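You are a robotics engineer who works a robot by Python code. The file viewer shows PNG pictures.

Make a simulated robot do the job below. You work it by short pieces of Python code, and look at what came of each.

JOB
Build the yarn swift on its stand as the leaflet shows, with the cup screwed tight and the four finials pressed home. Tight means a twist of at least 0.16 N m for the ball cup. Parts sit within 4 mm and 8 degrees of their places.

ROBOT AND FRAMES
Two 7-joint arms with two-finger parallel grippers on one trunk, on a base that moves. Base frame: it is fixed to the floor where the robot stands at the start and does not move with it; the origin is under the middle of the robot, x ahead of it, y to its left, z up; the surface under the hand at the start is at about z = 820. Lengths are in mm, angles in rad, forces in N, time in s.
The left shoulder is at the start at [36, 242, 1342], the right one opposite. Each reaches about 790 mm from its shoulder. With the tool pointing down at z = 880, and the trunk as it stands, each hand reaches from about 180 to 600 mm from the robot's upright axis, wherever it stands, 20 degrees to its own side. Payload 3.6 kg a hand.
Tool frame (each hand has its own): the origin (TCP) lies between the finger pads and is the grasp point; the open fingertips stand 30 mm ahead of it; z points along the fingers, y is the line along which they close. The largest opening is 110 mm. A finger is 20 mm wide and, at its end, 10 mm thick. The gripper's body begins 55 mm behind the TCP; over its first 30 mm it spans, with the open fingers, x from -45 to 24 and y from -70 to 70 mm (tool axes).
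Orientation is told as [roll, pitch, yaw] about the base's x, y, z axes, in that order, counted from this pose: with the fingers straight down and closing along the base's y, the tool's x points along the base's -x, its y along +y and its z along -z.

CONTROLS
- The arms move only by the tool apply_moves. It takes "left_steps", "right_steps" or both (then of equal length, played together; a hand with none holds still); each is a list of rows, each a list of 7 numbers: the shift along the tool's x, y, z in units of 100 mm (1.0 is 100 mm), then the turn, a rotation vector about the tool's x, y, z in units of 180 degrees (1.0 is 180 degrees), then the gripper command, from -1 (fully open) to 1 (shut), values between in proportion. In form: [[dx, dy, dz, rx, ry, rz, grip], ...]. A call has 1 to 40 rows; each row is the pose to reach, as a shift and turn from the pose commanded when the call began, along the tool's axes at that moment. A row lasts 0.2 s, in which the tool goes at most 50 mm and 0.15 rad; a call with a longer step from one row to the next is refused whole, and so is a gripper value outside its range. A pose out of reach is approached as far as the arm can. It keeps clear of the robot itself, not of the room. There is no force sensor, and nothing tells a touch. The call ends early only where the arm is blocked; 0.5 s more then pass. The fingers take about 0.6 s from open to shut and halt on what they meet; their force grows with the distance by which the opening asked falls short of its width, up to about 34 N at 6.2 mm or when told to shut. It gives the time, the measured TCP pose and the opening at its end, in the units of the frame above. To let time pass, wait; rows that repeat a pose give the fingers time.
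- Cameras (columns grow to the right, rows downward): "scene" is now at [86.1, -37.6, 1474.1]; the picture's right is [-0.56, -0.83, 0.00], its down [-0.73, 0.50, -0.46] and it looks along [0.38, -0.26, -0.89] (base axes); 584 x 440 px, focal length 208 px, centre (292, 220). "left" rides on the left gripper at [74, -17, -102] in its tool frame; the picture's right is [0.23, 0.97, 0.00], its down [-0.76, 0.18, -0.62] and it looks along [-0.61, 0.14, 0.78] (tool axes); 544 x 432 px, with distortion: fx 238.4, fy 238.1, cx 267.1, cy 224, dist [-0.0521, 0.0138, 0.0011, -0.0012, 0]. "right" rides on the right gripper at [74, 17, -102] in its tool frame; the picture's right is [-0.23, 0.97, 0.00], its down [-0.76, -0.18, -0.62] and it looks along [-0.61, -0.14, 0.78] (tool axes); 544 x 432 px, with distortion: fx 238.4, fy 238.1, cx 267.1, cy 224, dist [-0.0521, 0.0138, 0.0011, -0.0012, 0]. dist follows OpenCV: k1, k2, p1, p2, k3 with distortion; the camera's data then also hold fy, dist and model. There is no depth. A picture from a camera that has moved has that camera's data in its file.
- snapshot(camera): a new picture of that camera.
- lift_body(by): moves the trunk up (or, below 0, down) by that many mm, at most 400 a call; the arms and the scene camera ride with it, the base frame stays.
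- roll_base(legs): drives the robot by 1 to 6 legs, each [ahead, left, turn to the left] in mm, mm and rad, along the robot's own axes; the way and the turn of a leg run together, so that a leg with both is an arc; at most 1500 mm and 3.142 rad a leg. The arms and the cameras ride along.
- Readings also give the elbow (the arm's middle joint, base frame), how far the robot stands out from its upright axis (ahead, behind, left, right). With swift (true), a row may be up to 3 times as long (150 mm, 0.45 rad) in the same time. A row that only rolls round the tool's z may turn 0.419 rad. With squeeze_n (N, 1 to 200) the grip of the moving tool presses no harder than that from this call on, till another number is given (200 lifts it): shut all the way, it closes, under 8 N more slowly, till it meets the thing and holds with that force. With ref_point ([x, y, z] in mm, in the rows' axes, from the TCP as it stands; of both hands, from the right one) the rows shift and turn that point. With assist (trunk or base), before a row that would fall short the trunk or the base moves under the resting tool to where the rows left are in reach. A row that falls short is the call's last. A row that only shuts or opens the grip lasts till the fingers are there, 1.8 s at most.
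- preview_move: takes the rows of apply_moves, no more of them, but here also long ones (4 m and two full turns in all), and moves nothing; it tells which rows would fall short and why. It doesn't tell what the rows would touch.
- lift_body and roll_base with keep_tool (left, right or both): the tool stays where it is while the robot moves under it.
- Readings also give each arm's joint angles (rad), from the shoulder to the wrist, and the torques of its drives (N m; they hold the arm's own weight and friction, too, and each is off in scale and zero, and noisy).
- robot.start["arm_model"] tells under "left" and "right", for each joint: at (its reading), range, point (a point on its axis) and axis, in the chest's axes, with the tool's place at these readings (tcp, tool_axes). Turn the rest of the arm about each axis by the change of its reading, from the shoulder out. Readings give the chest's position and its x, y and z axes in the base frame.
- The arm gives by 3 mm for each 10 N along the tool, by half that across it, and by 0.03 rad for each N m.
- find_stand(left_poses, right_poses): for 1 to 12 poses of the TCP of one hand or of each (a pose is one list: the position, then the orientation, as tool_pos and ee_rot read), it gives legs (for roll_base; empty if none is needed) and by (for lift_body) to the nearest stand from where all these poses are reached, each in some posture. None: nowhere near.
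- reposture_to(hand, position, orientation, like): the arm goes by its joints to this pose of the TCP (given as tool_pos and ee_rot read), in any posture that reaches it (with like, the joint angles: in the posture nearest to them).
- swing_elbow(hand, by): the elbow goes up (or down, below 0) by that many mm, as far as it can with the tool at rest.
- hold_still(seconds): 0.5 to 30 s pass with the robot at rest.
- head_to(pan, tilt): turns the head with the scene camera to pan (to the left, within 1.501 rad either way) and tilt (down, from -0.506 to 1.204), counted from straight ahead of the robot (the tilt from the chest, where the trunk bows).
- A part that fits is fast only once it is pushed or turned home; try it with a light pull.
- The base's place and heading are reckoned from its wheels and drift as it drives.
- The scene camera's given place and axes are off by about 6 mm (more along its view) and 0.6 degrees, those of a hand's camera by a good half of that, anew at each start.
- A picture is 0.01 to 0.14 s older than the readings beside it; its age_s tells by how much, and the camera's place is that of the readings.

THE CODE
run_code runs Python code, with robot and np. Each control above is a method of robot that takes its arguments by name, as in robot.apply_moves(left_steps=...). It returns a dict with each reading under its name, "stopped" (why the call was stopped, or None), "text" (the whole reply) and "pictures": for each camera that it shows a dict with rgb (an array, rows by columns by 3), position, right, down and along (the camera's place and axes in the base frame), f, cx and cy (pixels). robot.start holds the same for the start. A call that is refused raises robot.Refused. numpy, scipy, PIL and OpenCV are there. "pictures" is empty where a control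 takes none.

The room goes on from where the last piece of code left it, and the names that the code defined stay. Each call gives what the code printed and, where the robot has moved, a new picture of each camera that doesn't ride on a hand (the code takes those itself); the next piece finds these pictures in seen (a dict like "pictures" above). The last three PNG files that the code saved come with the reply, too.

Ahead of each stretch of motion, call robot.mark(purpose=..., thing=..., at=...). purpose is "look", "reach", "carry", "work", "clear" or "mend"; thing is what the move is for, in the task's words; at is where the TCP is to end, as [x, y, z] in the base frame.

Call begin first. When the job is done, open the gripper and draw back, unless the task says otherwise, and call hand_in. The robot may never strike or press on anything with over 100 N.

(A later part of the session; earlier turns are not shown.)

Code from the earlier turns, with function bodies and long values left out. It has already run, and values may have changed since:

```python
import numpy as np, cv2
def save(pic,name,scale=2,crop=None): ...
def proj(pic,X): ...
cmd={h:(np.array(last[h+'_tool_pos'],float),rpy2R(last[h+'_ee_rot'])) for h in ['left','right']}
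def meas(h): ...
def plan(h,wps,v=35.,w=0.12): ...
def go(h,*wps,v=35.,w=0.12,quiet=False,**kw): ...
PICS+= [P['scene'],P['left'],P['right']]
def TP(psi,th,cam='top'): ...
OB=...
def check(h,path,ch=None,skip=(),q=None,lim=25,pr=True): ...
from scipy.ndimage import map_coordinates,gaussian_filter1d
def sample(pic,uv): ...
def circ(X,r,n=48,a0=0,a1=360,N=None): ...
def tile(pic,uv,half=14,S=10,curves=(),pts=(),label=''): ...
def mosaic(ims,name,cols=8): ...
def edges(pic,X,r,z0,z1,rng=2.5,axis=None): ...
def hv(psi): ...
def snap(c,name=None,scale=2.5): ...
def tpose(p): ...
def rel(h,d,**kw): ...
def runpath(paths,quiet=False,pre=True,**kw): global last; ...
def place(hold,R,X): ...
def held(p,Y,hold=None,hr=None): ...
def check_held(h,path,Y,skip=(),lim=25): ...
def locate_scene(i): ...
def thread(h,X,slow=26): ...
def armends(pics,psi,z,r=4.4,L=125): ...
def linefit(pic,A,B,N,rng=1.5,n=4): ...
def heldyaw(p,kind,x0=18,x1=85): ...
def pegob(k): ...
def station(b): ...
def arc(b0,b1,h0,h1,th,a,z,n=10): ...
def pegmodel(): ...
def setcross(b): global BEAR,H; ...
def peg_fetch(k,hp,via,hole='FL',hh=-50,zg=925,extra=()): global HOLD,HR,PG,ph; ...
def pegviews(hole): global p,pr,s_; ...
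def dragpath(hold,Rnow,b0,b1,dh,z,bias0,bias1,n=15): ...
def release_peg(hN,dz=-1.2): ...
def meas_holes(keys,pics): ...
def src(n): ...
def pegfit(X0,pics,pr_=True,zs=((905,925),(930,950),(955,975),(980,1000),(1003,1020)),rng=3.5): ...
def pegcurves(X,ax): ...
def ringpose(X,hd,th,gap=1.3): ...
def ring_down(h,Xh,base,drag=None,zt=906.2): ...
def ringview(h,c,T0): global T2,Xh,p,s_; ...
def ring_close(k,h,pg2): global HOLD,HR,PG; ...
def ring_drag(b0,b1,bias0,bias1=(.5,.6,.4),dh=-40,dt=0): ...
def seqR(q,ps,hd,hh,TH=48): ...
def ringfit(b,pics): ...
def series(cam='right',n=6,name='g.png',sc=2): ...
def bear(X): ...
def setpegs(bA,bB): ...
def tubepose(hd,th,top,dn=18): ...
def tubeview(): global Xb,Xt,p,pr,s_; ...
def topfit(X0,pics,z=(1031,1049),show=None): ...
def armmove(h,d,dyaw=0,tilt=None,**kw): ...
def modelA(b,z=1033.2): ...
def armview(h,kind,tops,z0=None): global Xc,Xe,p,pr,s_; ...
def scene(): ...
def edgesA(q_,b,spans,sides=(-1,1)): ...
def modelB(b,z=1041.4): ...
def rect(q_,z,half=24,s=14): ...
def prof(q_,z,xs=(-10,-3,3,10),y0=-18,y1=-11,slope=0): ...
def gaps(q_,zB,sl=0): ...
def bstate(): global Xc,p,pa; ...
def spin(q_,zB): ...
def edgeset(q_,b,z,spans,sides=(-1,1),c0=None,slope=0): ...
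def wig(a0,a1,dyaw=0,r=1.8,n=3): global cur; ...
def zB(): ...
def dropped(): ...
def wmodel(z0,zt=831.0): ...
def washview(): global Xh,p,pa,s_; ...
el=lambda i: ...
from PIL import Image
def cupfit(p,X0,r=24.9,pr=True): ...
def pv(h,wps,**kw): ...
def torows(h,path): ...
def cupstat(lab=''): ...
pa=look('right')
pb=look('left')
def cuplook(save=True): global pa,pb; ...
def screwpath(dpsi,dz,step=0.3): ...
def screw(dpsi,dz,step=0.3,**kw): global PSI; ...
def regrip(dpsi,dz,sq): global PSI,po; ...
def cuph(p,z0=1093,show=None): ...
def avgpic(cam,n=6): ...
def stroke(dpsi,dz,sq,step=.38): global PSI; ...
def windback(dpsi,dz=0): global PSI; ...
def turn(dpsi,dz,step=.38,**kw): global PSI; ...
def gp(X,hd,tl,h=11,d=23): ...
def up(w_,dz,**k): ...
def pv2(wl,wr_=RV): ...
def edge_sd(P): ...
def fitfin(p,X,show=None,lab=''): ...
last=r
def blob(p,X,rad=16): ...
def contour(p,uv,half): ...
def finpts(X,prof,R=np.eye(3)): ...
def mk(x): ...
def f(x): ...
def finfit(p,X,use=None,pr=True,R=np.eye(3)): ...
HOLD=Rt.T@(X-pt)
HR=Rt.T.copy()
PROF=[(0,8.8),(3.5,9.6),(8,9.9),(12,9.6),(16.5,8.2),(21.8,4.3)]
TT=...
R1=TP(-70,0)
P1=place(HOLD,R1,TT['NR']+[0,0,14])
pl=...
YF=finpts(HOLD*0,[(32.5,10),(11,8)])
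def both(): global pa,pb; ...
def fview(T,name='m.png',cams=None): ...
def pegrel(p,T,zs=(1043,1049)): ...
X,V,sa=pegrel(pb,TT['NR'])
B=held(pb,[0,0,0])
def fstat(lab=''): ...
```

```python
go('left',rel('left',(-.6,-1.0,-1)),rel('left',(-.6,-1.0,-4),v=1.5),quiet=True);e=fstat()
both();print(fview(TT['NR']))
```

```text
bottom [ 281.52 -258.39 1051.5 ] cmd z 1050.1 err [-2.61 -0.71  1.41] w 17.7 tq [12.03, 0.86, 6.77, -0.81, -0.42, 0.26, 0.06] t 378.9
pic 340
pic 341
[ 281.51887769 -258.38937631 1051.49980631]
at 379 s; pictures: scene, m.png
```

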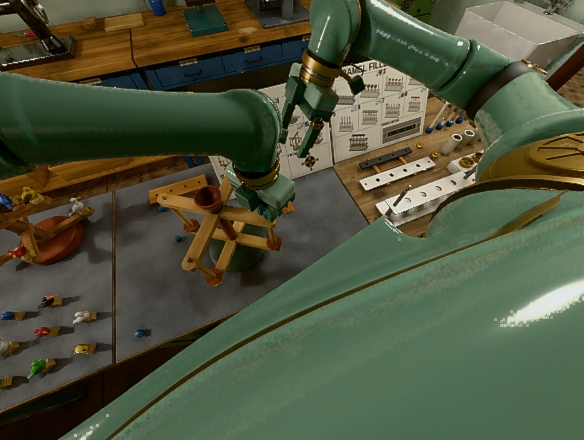

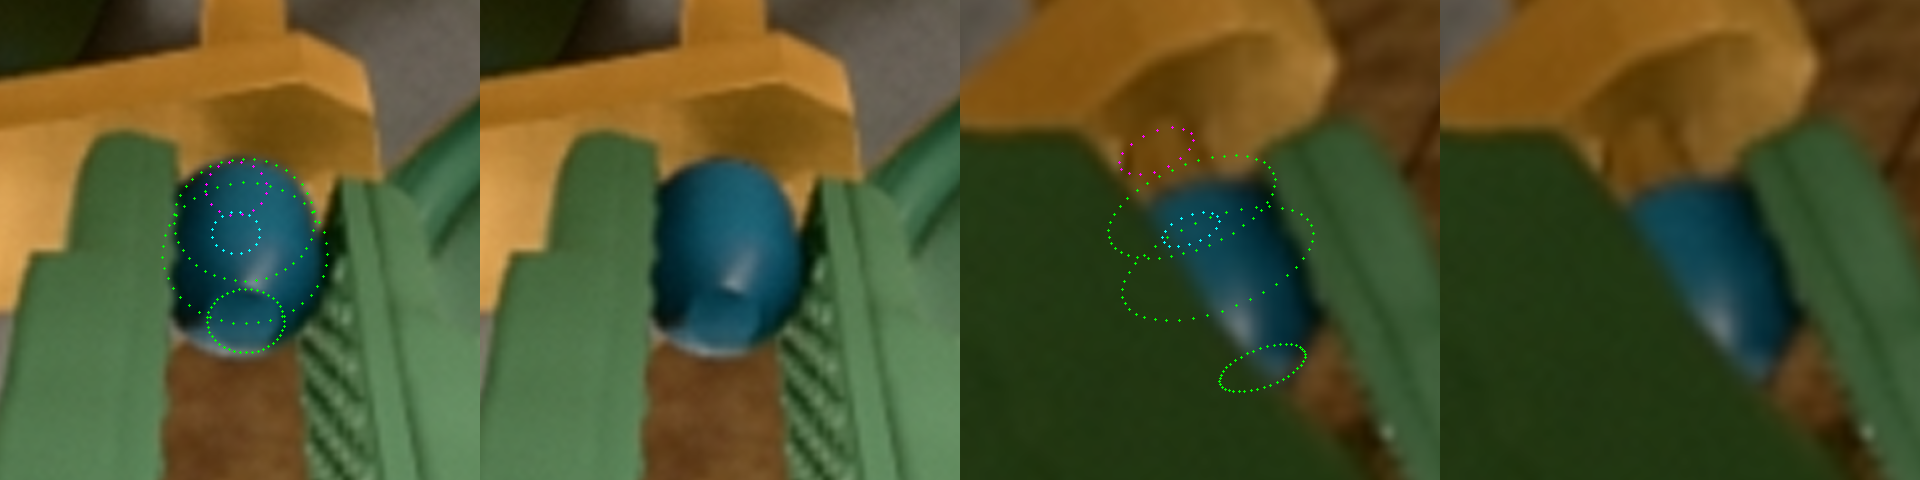

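```python
robot.mark(purpose='work',thing='first finial',at=[282.,-257.5,1075.])
for k in range(3):
    go('left',rel('left',(0,0,-3),v=2),quiet=True);e=fstat()
    if e>2.8: break
both();print(fview(TT['NR']))
```

```text
bottom [ 281.32 -255.59 1047.  ] cmd z 1047.1 err [-2.81  2.09 -0.09] w 17.7 tq [12.19, 1.59, 6.8, -0.41, -0.38, 0.26, 0.11] t 379.6
 bottom [ 282.32 -258.19 1044.9 ] cmd z 1044.1 err [-1.81 -0.51  0.81] w 17.7 tq [11.95, 0.69, 6.71, -0.8, -0.37, 0.21, 0.05] t 380.6
 bottom [ 282.02 -257.09 1042.5 ] cmd z 1041.1 err [-2.11  0.59  1.41] w 17.7 tq [11.83, 1.18, 6.96, -0.83, -0.41, 0.21, 0.04] t 381.3
pic 342
pic 343
[ 282.01887769 -257.08937631 1042.49980631]
at 381 s; pictures: scene, m.png
```

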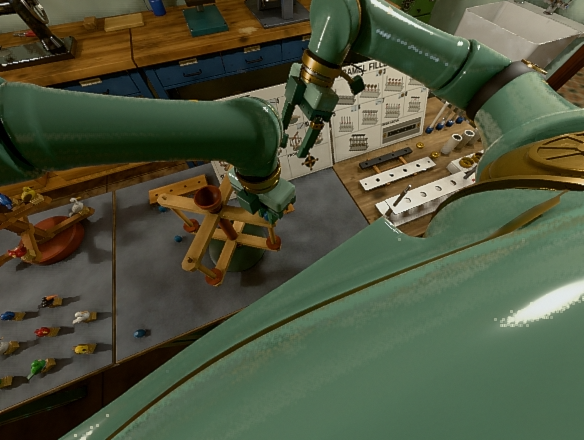

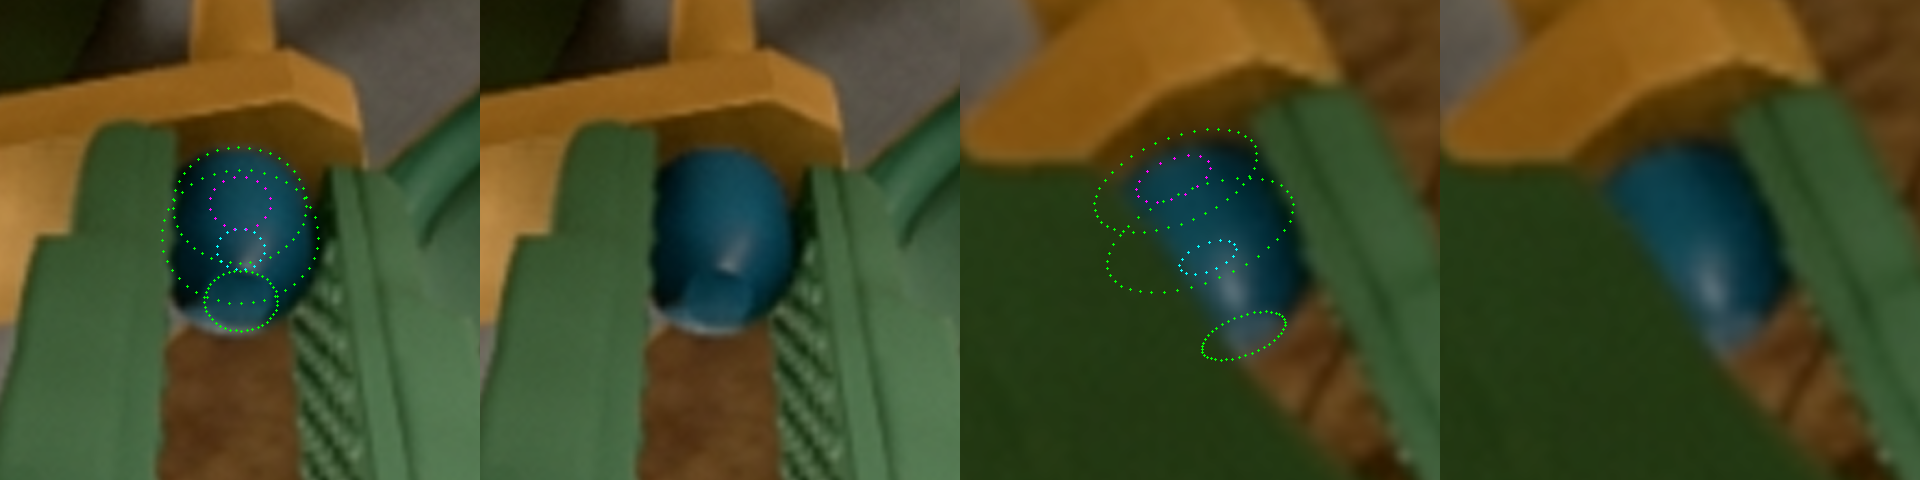

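```python
c0=proj(PICS[337],TT['NR']-[0,0,8])
ims=[tile(PICS[i],c0,30,8) for i in (337,339,341,343)]
d=np.abs(np.asarray(PICS[343]['rgb']).astype(float)-np.asarray(PICS[337]['rgb']).astype(float))
mosaic(ims,'m.png',4)
g0=np.asarray(PICS[337]['rgb']).mean(2);g1=np.asarray(PICS[343]['rgb']).mean(2)
im=np.stack([g0,g1,g1],2)[50:290,200:450];Image.fromarray(cv2.resize(np.clip(im*1.6,0,255).astype(np.uint8),None,fx=5,fy=5,interpolation=cv2.INTER_CUBIC)).save('d.png')
```

```text
at 381 s; pictures: m.png, d.png
```

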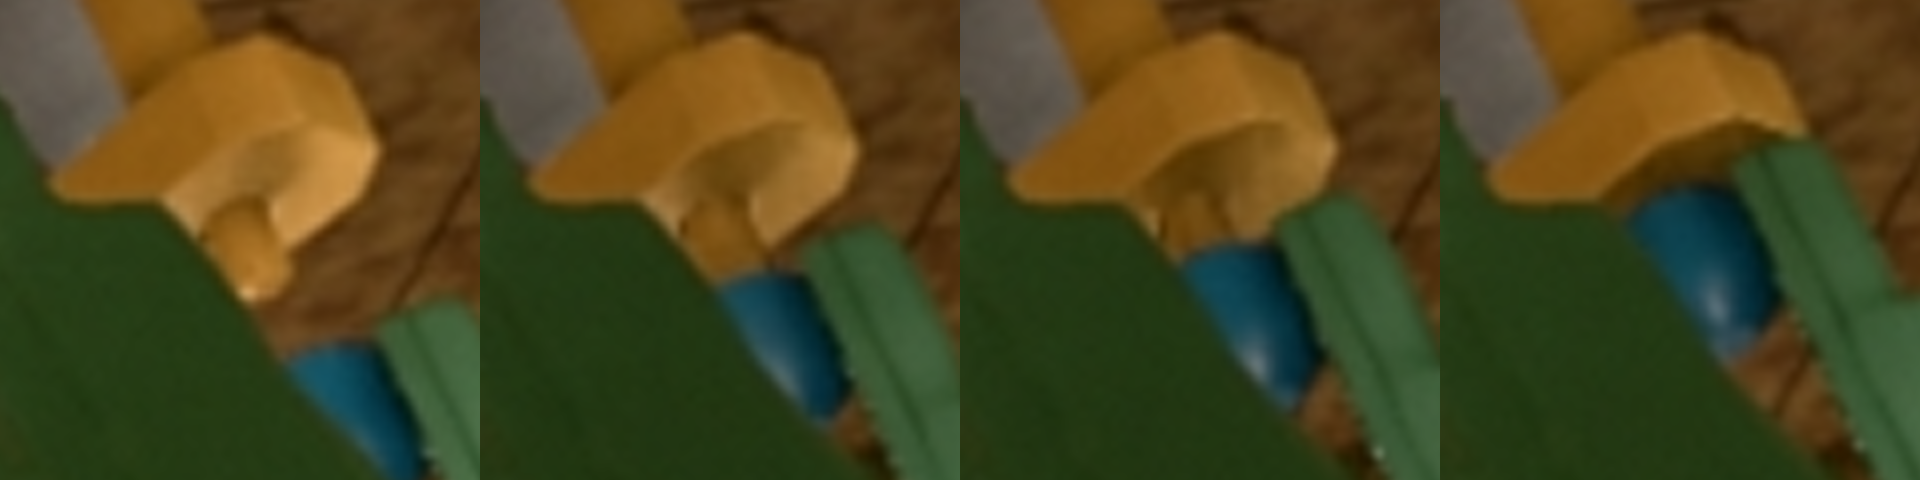

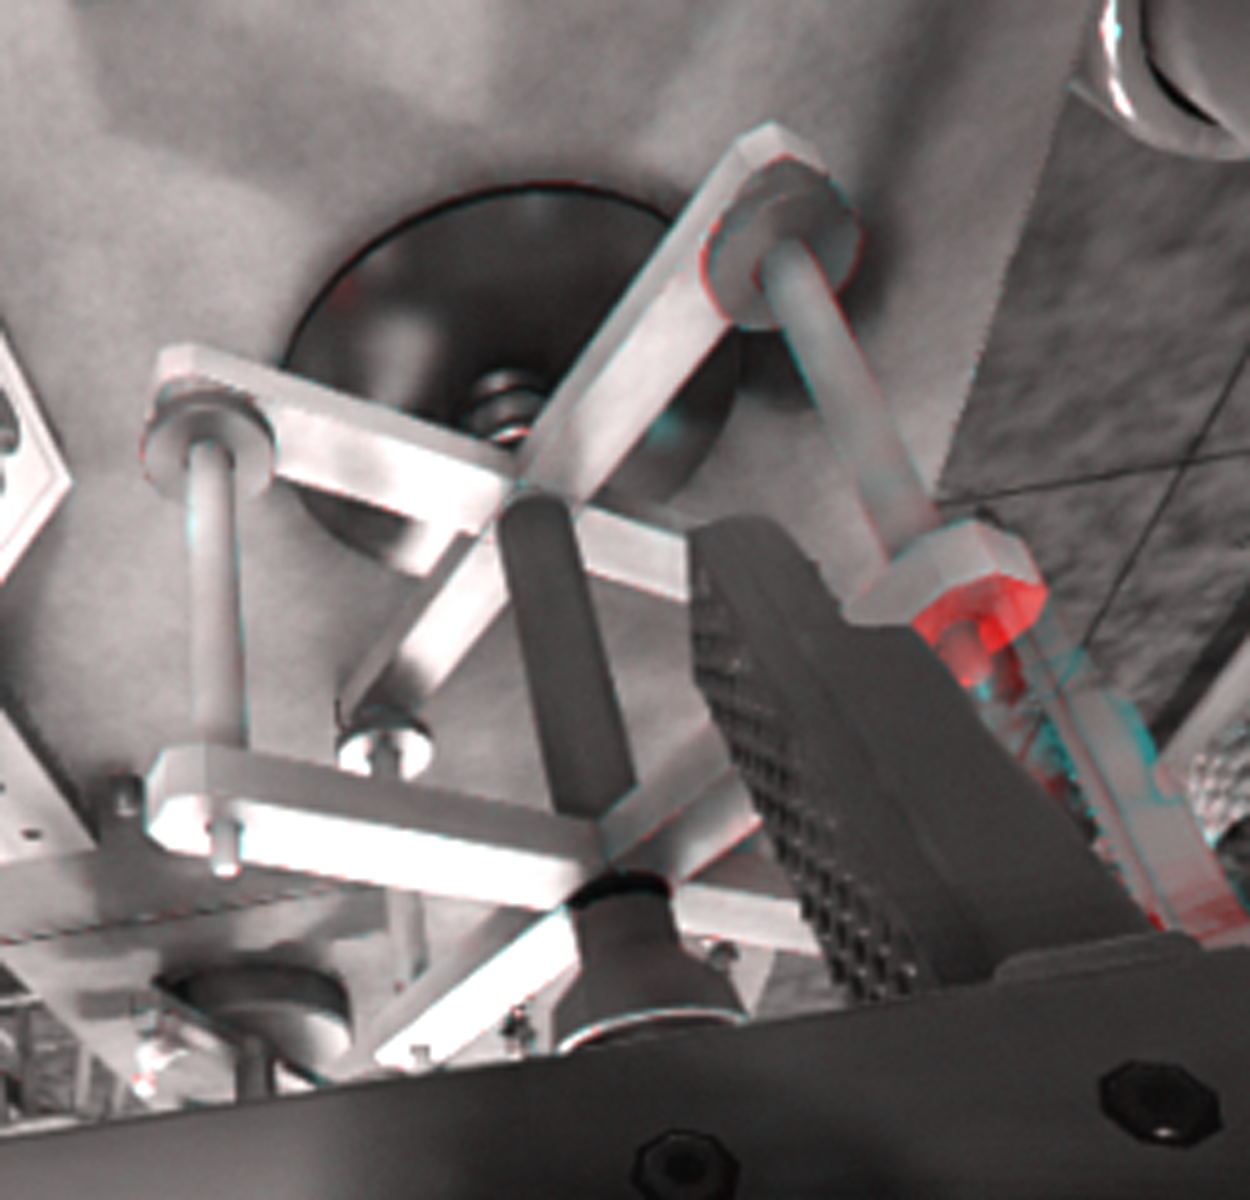

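```python
ims=[tile(PICS[343],c0,20,10)];ims2=[tile(PICS[342],(272,190),36,5.55)]
for k in range(2):
    go('left',rel('left',(0,0,-3),v=1.5),quiet=True);e=fstat();both()
    ims.append(tile(pa,c0,20,10));ims2.append(tile(pb,(272,190),36,5.55))
mosaic(ims+ims2,'m.png',3)
g1=np.asarray(pa['rgb']).mean(2)
im=np.stack([g0,g1,g1],2)[50:290,200:450];Image.fromarray(cv2.resize(np.clip(im*1.6,0,255).astype(np.uint8),None,fx=4,fy=4,interpolation=cv2.INTER_CUBIC)).save('d.png')
```

```text
bottom [ 280.91 -257.36 1040.6 ] cmd z 1038.1 err [-3.11  0.39  2.51] w 17.7 tq [11.53, 1.45, 6.0, -0.91, -0.54, 0.1, 0.04] t 382.2
pic 344
pic 345
 bottom [ 281.49 -257.   1038.7 ] cmd z 1035.1 err [-2.61  0.79  3.61] w 17.7 tq [11.53, 0.75, 5.76, -0.33, -0.53, 0.11, 0.1] t 382.8
pic 346
pic 347
at 383 s; pictures: scene, m.png, d.png
```

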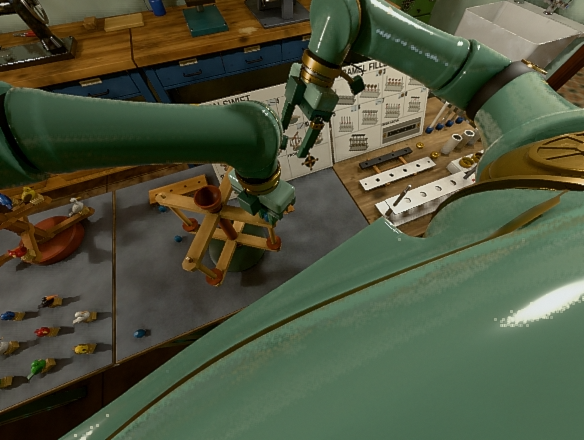

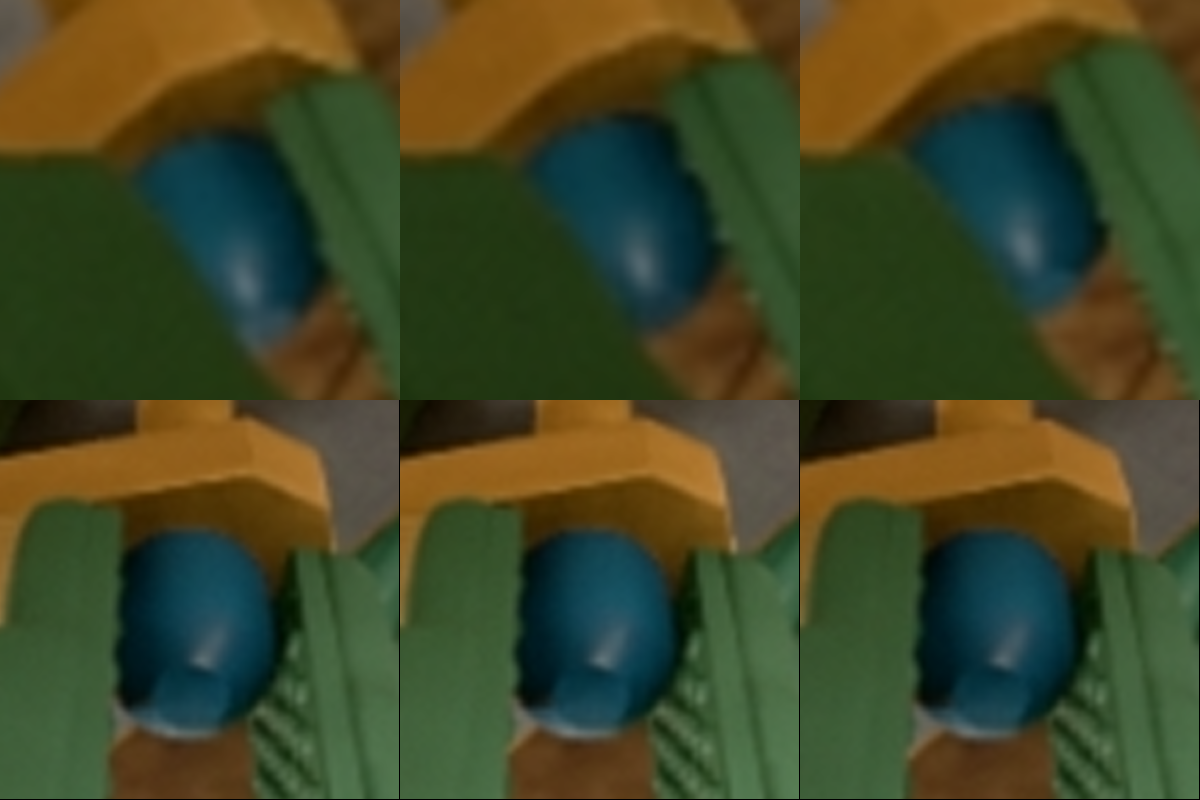

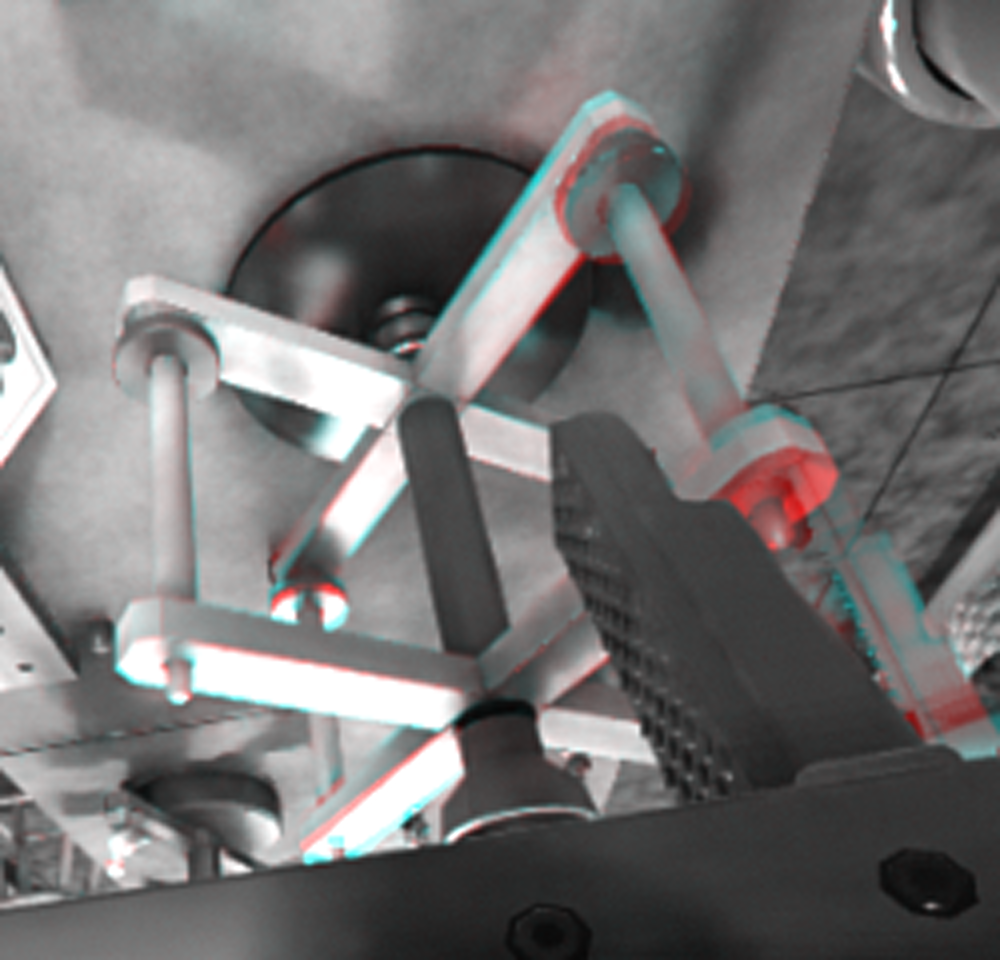

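```python
def overlay(p0,p1,name='d.png',box=(50,290,200,450),sc=4):
    g0=np.asarray(p0['rgb']).mean(2);g1=np.asarray(p1['rgb']).mean(2)
    im=np.stack([g0,g1,g1],2)[box[0]:box[1],box[2]:box[3]];Image.fromarray(cv2.resize(np.clip(im*1.6,0,255).astype(np.uint8),None,fx=sc,fy=sc,interpolation=cv2.INTER_CUBIC)).save(name)
ims=[tile(pa,c0,20,10)];ims2=[tile(pb,(272,190),36,5.55)]
for k in range(2):
    go('left',rel('left',(0,0,-2.5),v=1.5),quiet=True);e=fstat();both()
    ims.append(tile(pa,c0,20,10));ims2.append(tile(pb,(272,190),36,5.55))
    if e>6: break
mosaic(ims+ims2,'m.png',len(ims));overlay(PICS[337],pa)
```

```text
bottom [ 282.22 -258.49 1036.3 ] cmd z 1032.6 err [-1.91 -0.71  3.71] w 17.7 tq [10.88, 0.68, 4.97, 0.03, -0.37, 0.34, 0.11] t 383.7
pic 348
pic 349
 bottom [ 281.24 -257.35 1035.1 ] cmd z 1030.1 err [-2.91  0.49  5.01] w 17.7 tq [9.07, -0.05, 3.77, -0.12, -0.14, 0.29, 0.03] t 384.4
pic 350
pic 351
at 384 s; pictures: scene, m.png, d.png
```

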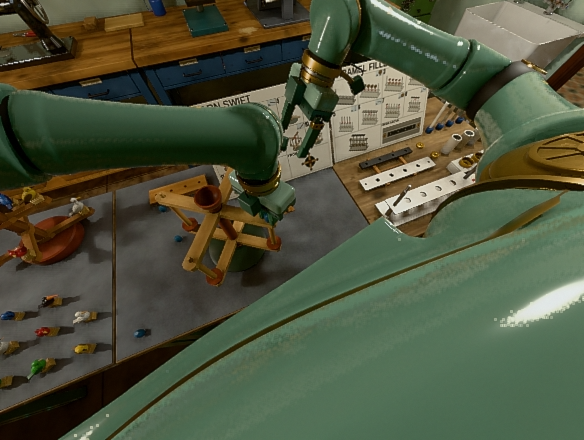

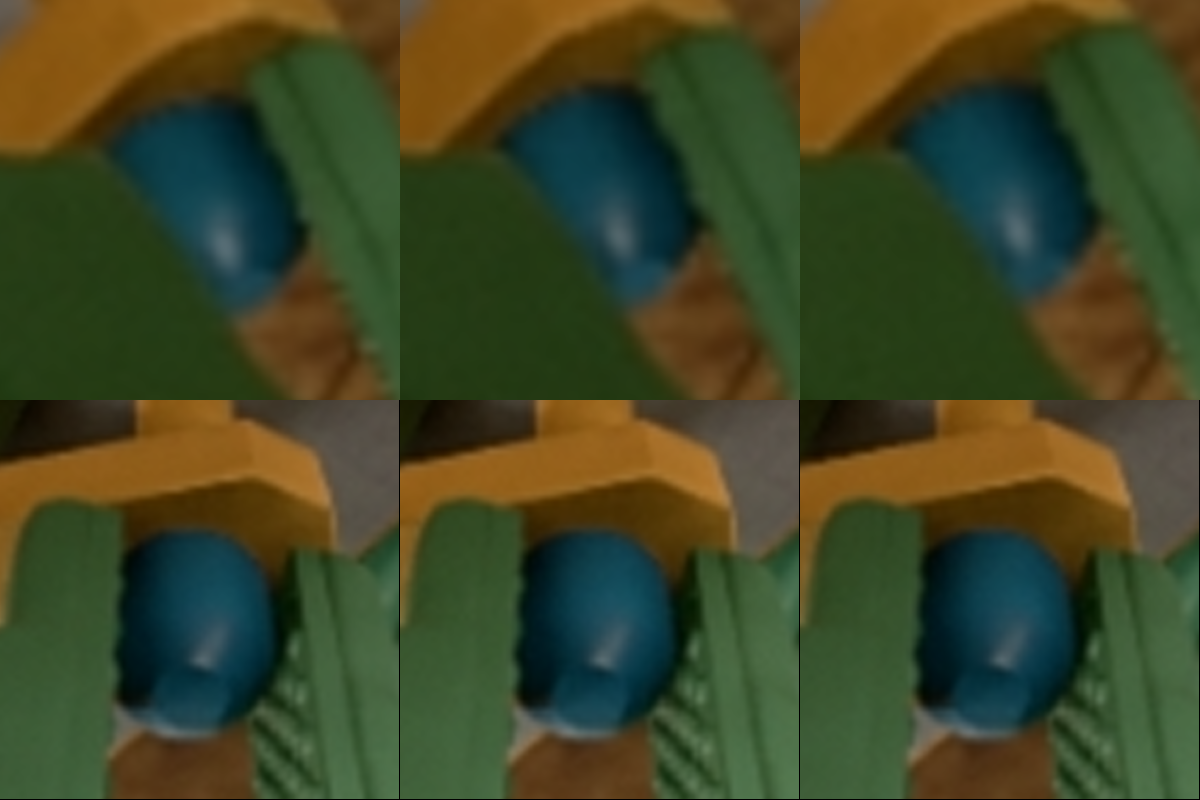

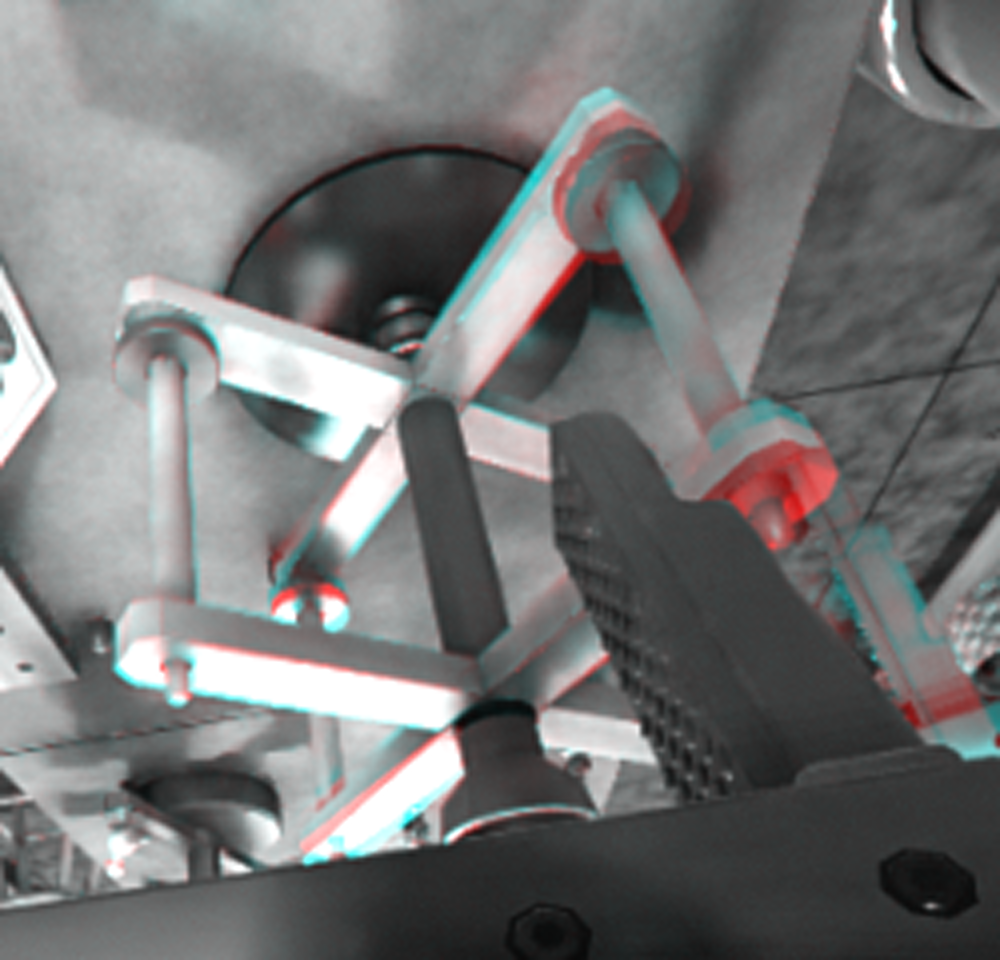

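```python
go('left',rel('left',(0,0,11),v=3),quiet=True);fstat('neutral');both()
ims=[tile(PICS[343],c0,20,10),tile(pa,c0,20,10)];ims2=[tile(PICS[342],(272,190),36,5.55),tile(pb,(272,190),36,5.55)]
go('left',rel('left',(0,0,4),v=2),quiet=True);fstat('pull');both()
ims.append(tile(pa,c0,20,10));ims2.append(tile(pb,(272,190),36,5.55))
mosaic(ims+ims2,'m.png',len(ims));overlay(PICS[337],pa)
```

```text
neutral bottom [ 282.61 -257.26 1040.5 ] cmd z 1041.1 err [-1.51  0.49 -0.59] w 17.7 tq [11.86, 1.43, 7.07, -0.95, -0.33, 0.25, 0.02] t 385.4
pic 352
pic 353
pull bottom [ 282.71 -257.36 1046.4 ] cmd z 1045.1 err [-1.41  0.39  1.31] w 17.7 tq [12.59, 1.4, 7.16, -0.62, -0.4, 0.19, 0.09] t 386.1
pic 354
pic 355
at 386 s; pictures: scene, m.png, d.png
```

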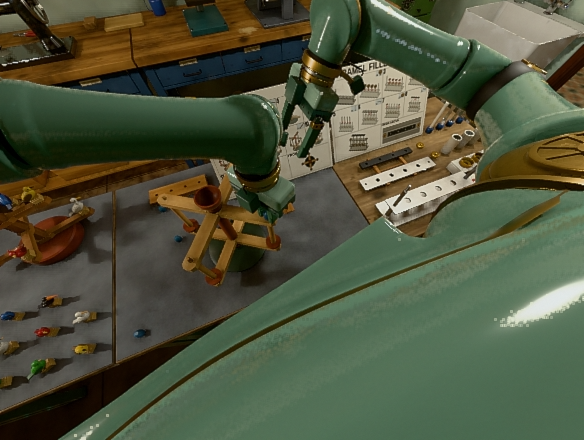

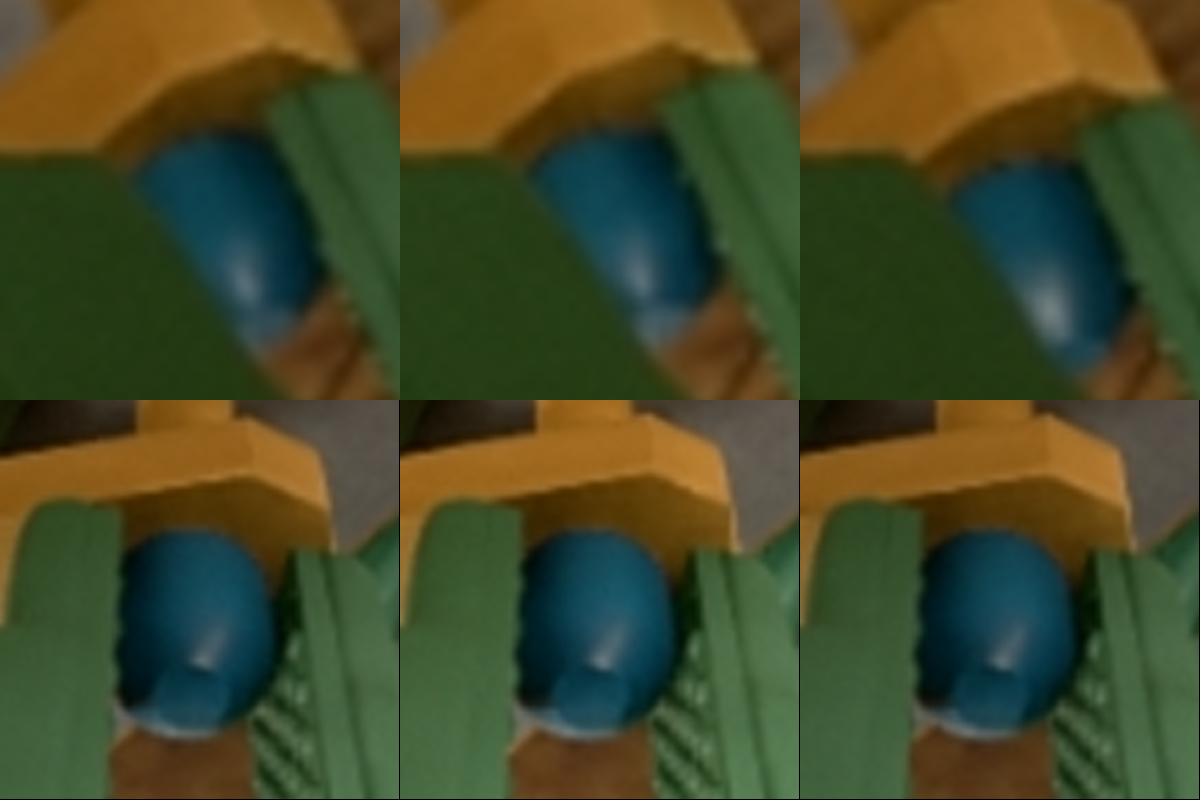

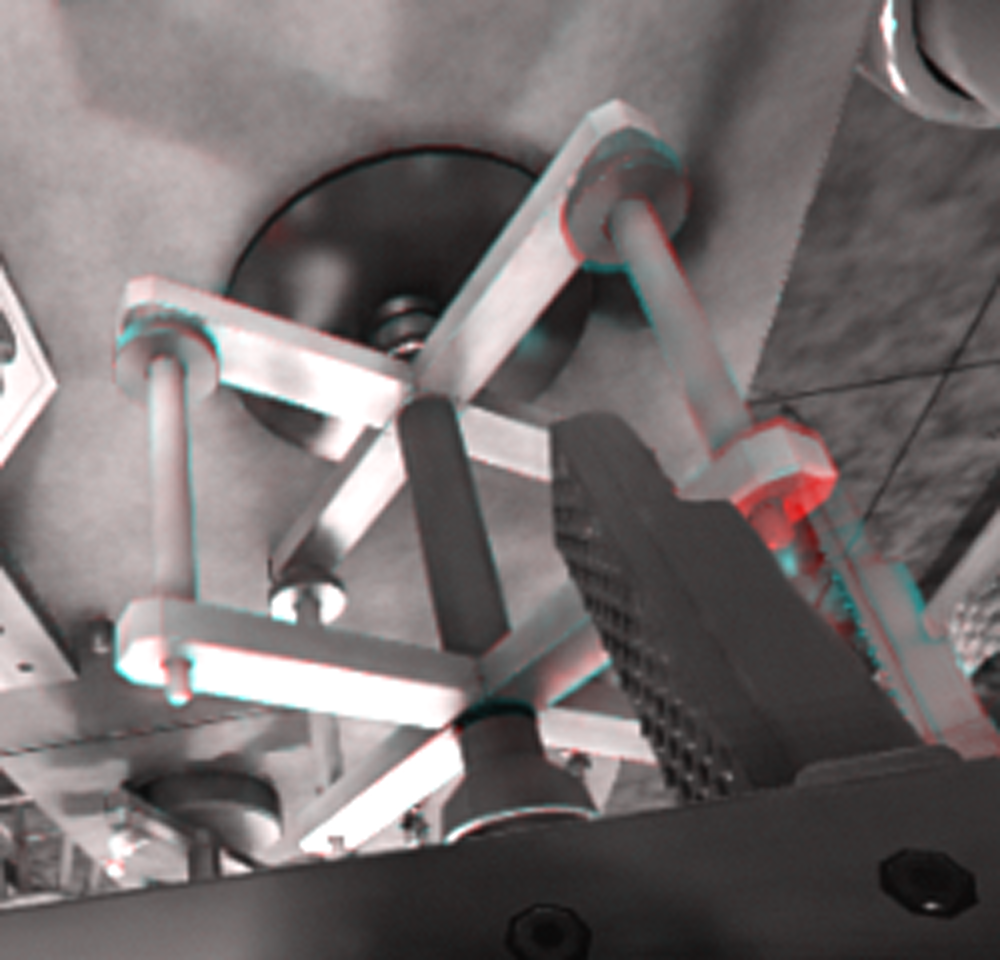

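```python
go('left',rel('left',(0,0,4),v=2),quiet=True);fstat('pull');both()
ims.append(tile(pa,c0,20,10));ims2.append(tile(pb,(272,190),36,5.55))
mosaic(ims+ims2,'m.png',len(ims));overlay(PICS[337],pa)
```

```text
pull bottom [ 282.07 -258.54 1047.9 ] cmd z 1049.1 err [-2.01 -0.81 -1.19] w 17.7 tq [13.39, 1.54, 7.76, -0.68, -0.35, 0.16, 0.09] t 386.8
pic 356
pic 357
at 387 s; pictures: scene, m.png, d.png
```

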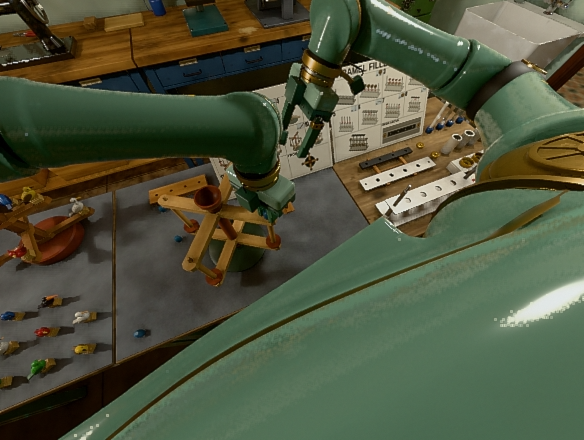

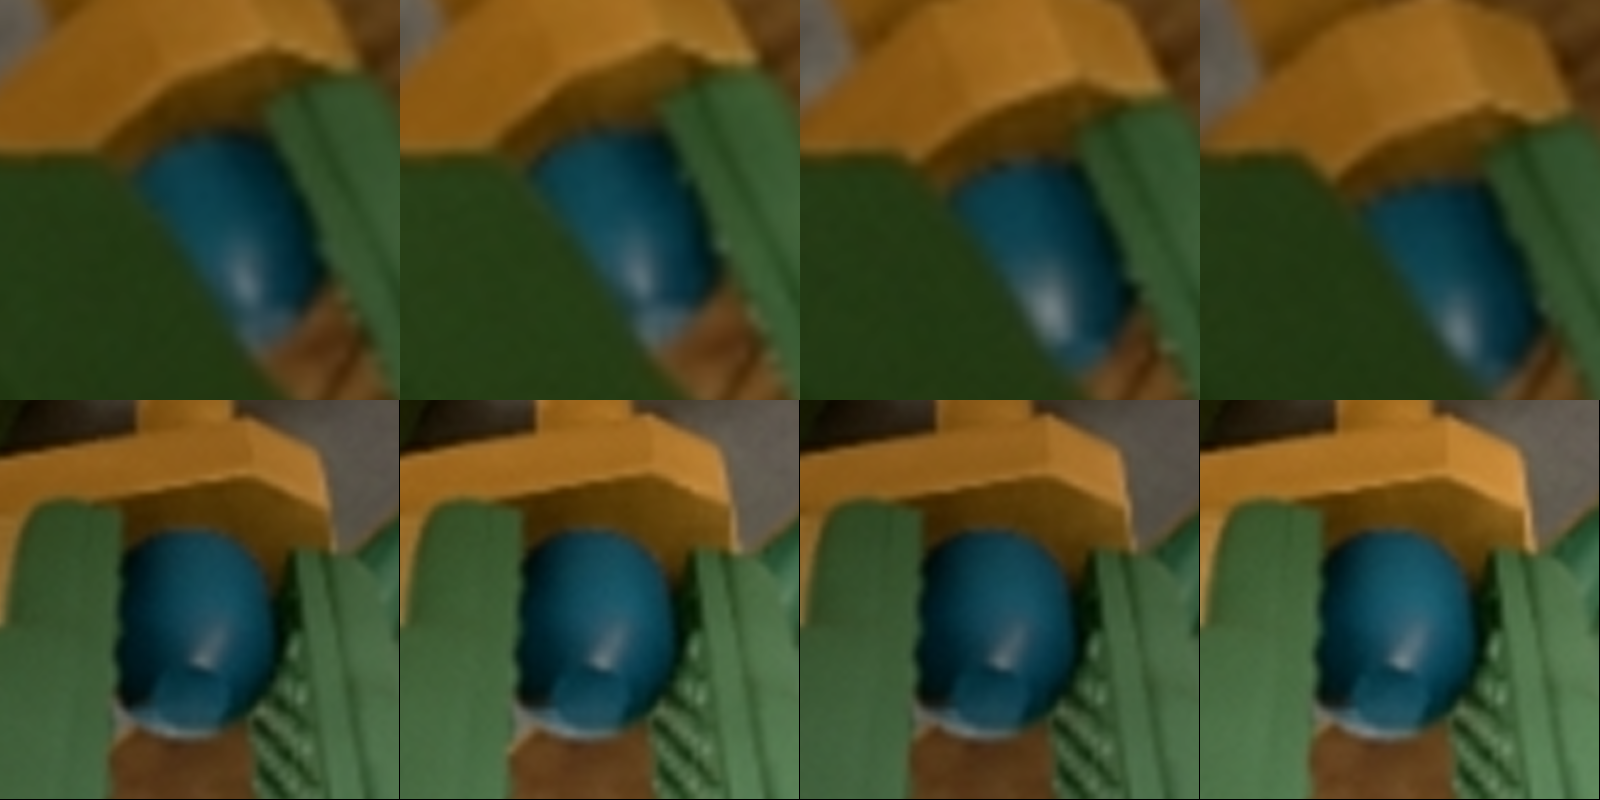

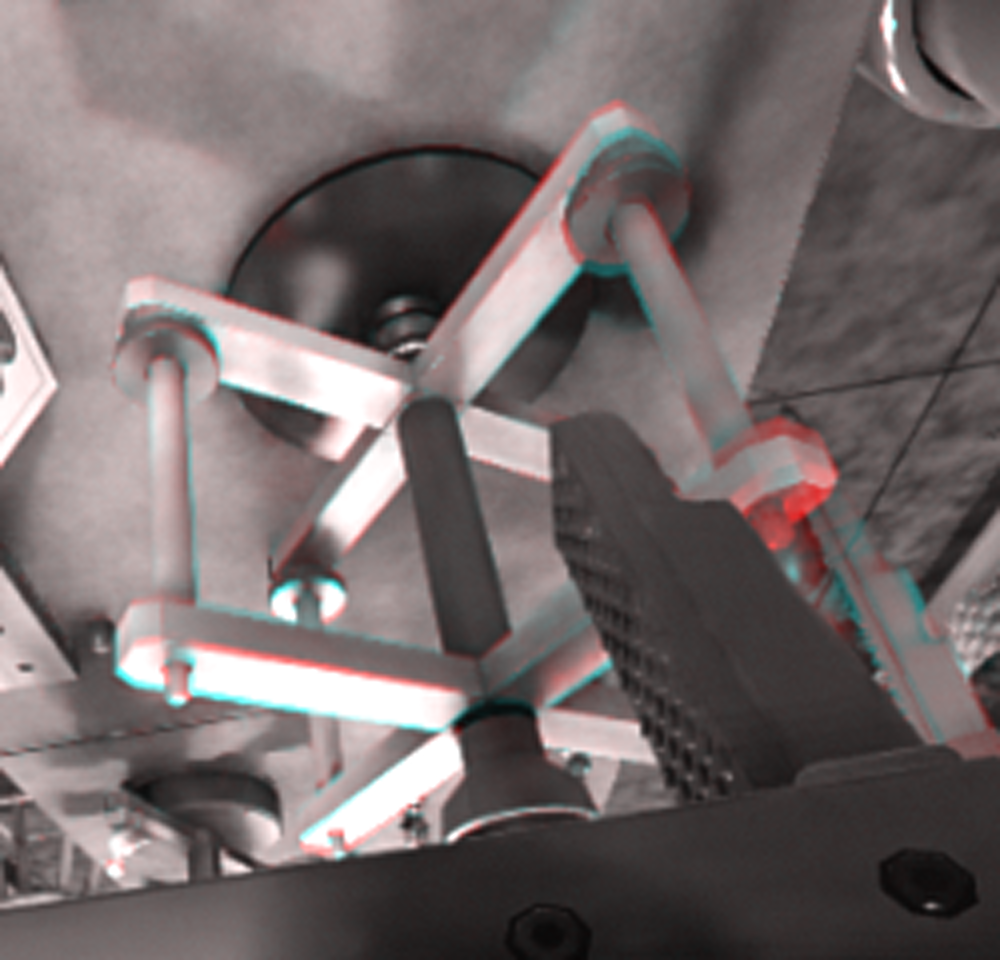

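```python
go('left',rel('left',(0,0,-9),v=3),quiet=True);fstat('neutral')
robot.mark(purpose='clear',thing='first finial',at=[float(x) for x in cmd['left'][0]+[0,15,42]])
go('left',dict(w=34,gnow=True),rel('left',(0,0,28),v=15),rel('left',(0,15,42)),quiet=True)
both();overlay(PICS[337],pa);Bf=np.r_[TT['NR'][:2],1042.5]
mosaic([tile(p,proj(p,Bf+[0,0,8]),hf,250.01/hf,c)[:500,:500] for p,hf in ((pb,30),(pa,26)) for c in ([finpts(Bf,[PROF[0],PROF[-1]])],[])],'m.png',4)
ser=series('right',5)
```

```text
neutral bottom [ 281.97 -257.14 1042.  ] cmd z 1040.1 err [-2.11  0.59  1.91] w 17.7 tq [11.94, 0.62, 6.57, -0.91, -0.36, 0.04, 0.02] t 387.7
pic 358
pic 359
['', '', '', '', ''] moving px 0
at 389 s; pictures: scene, d.png, m.png, g.png
```

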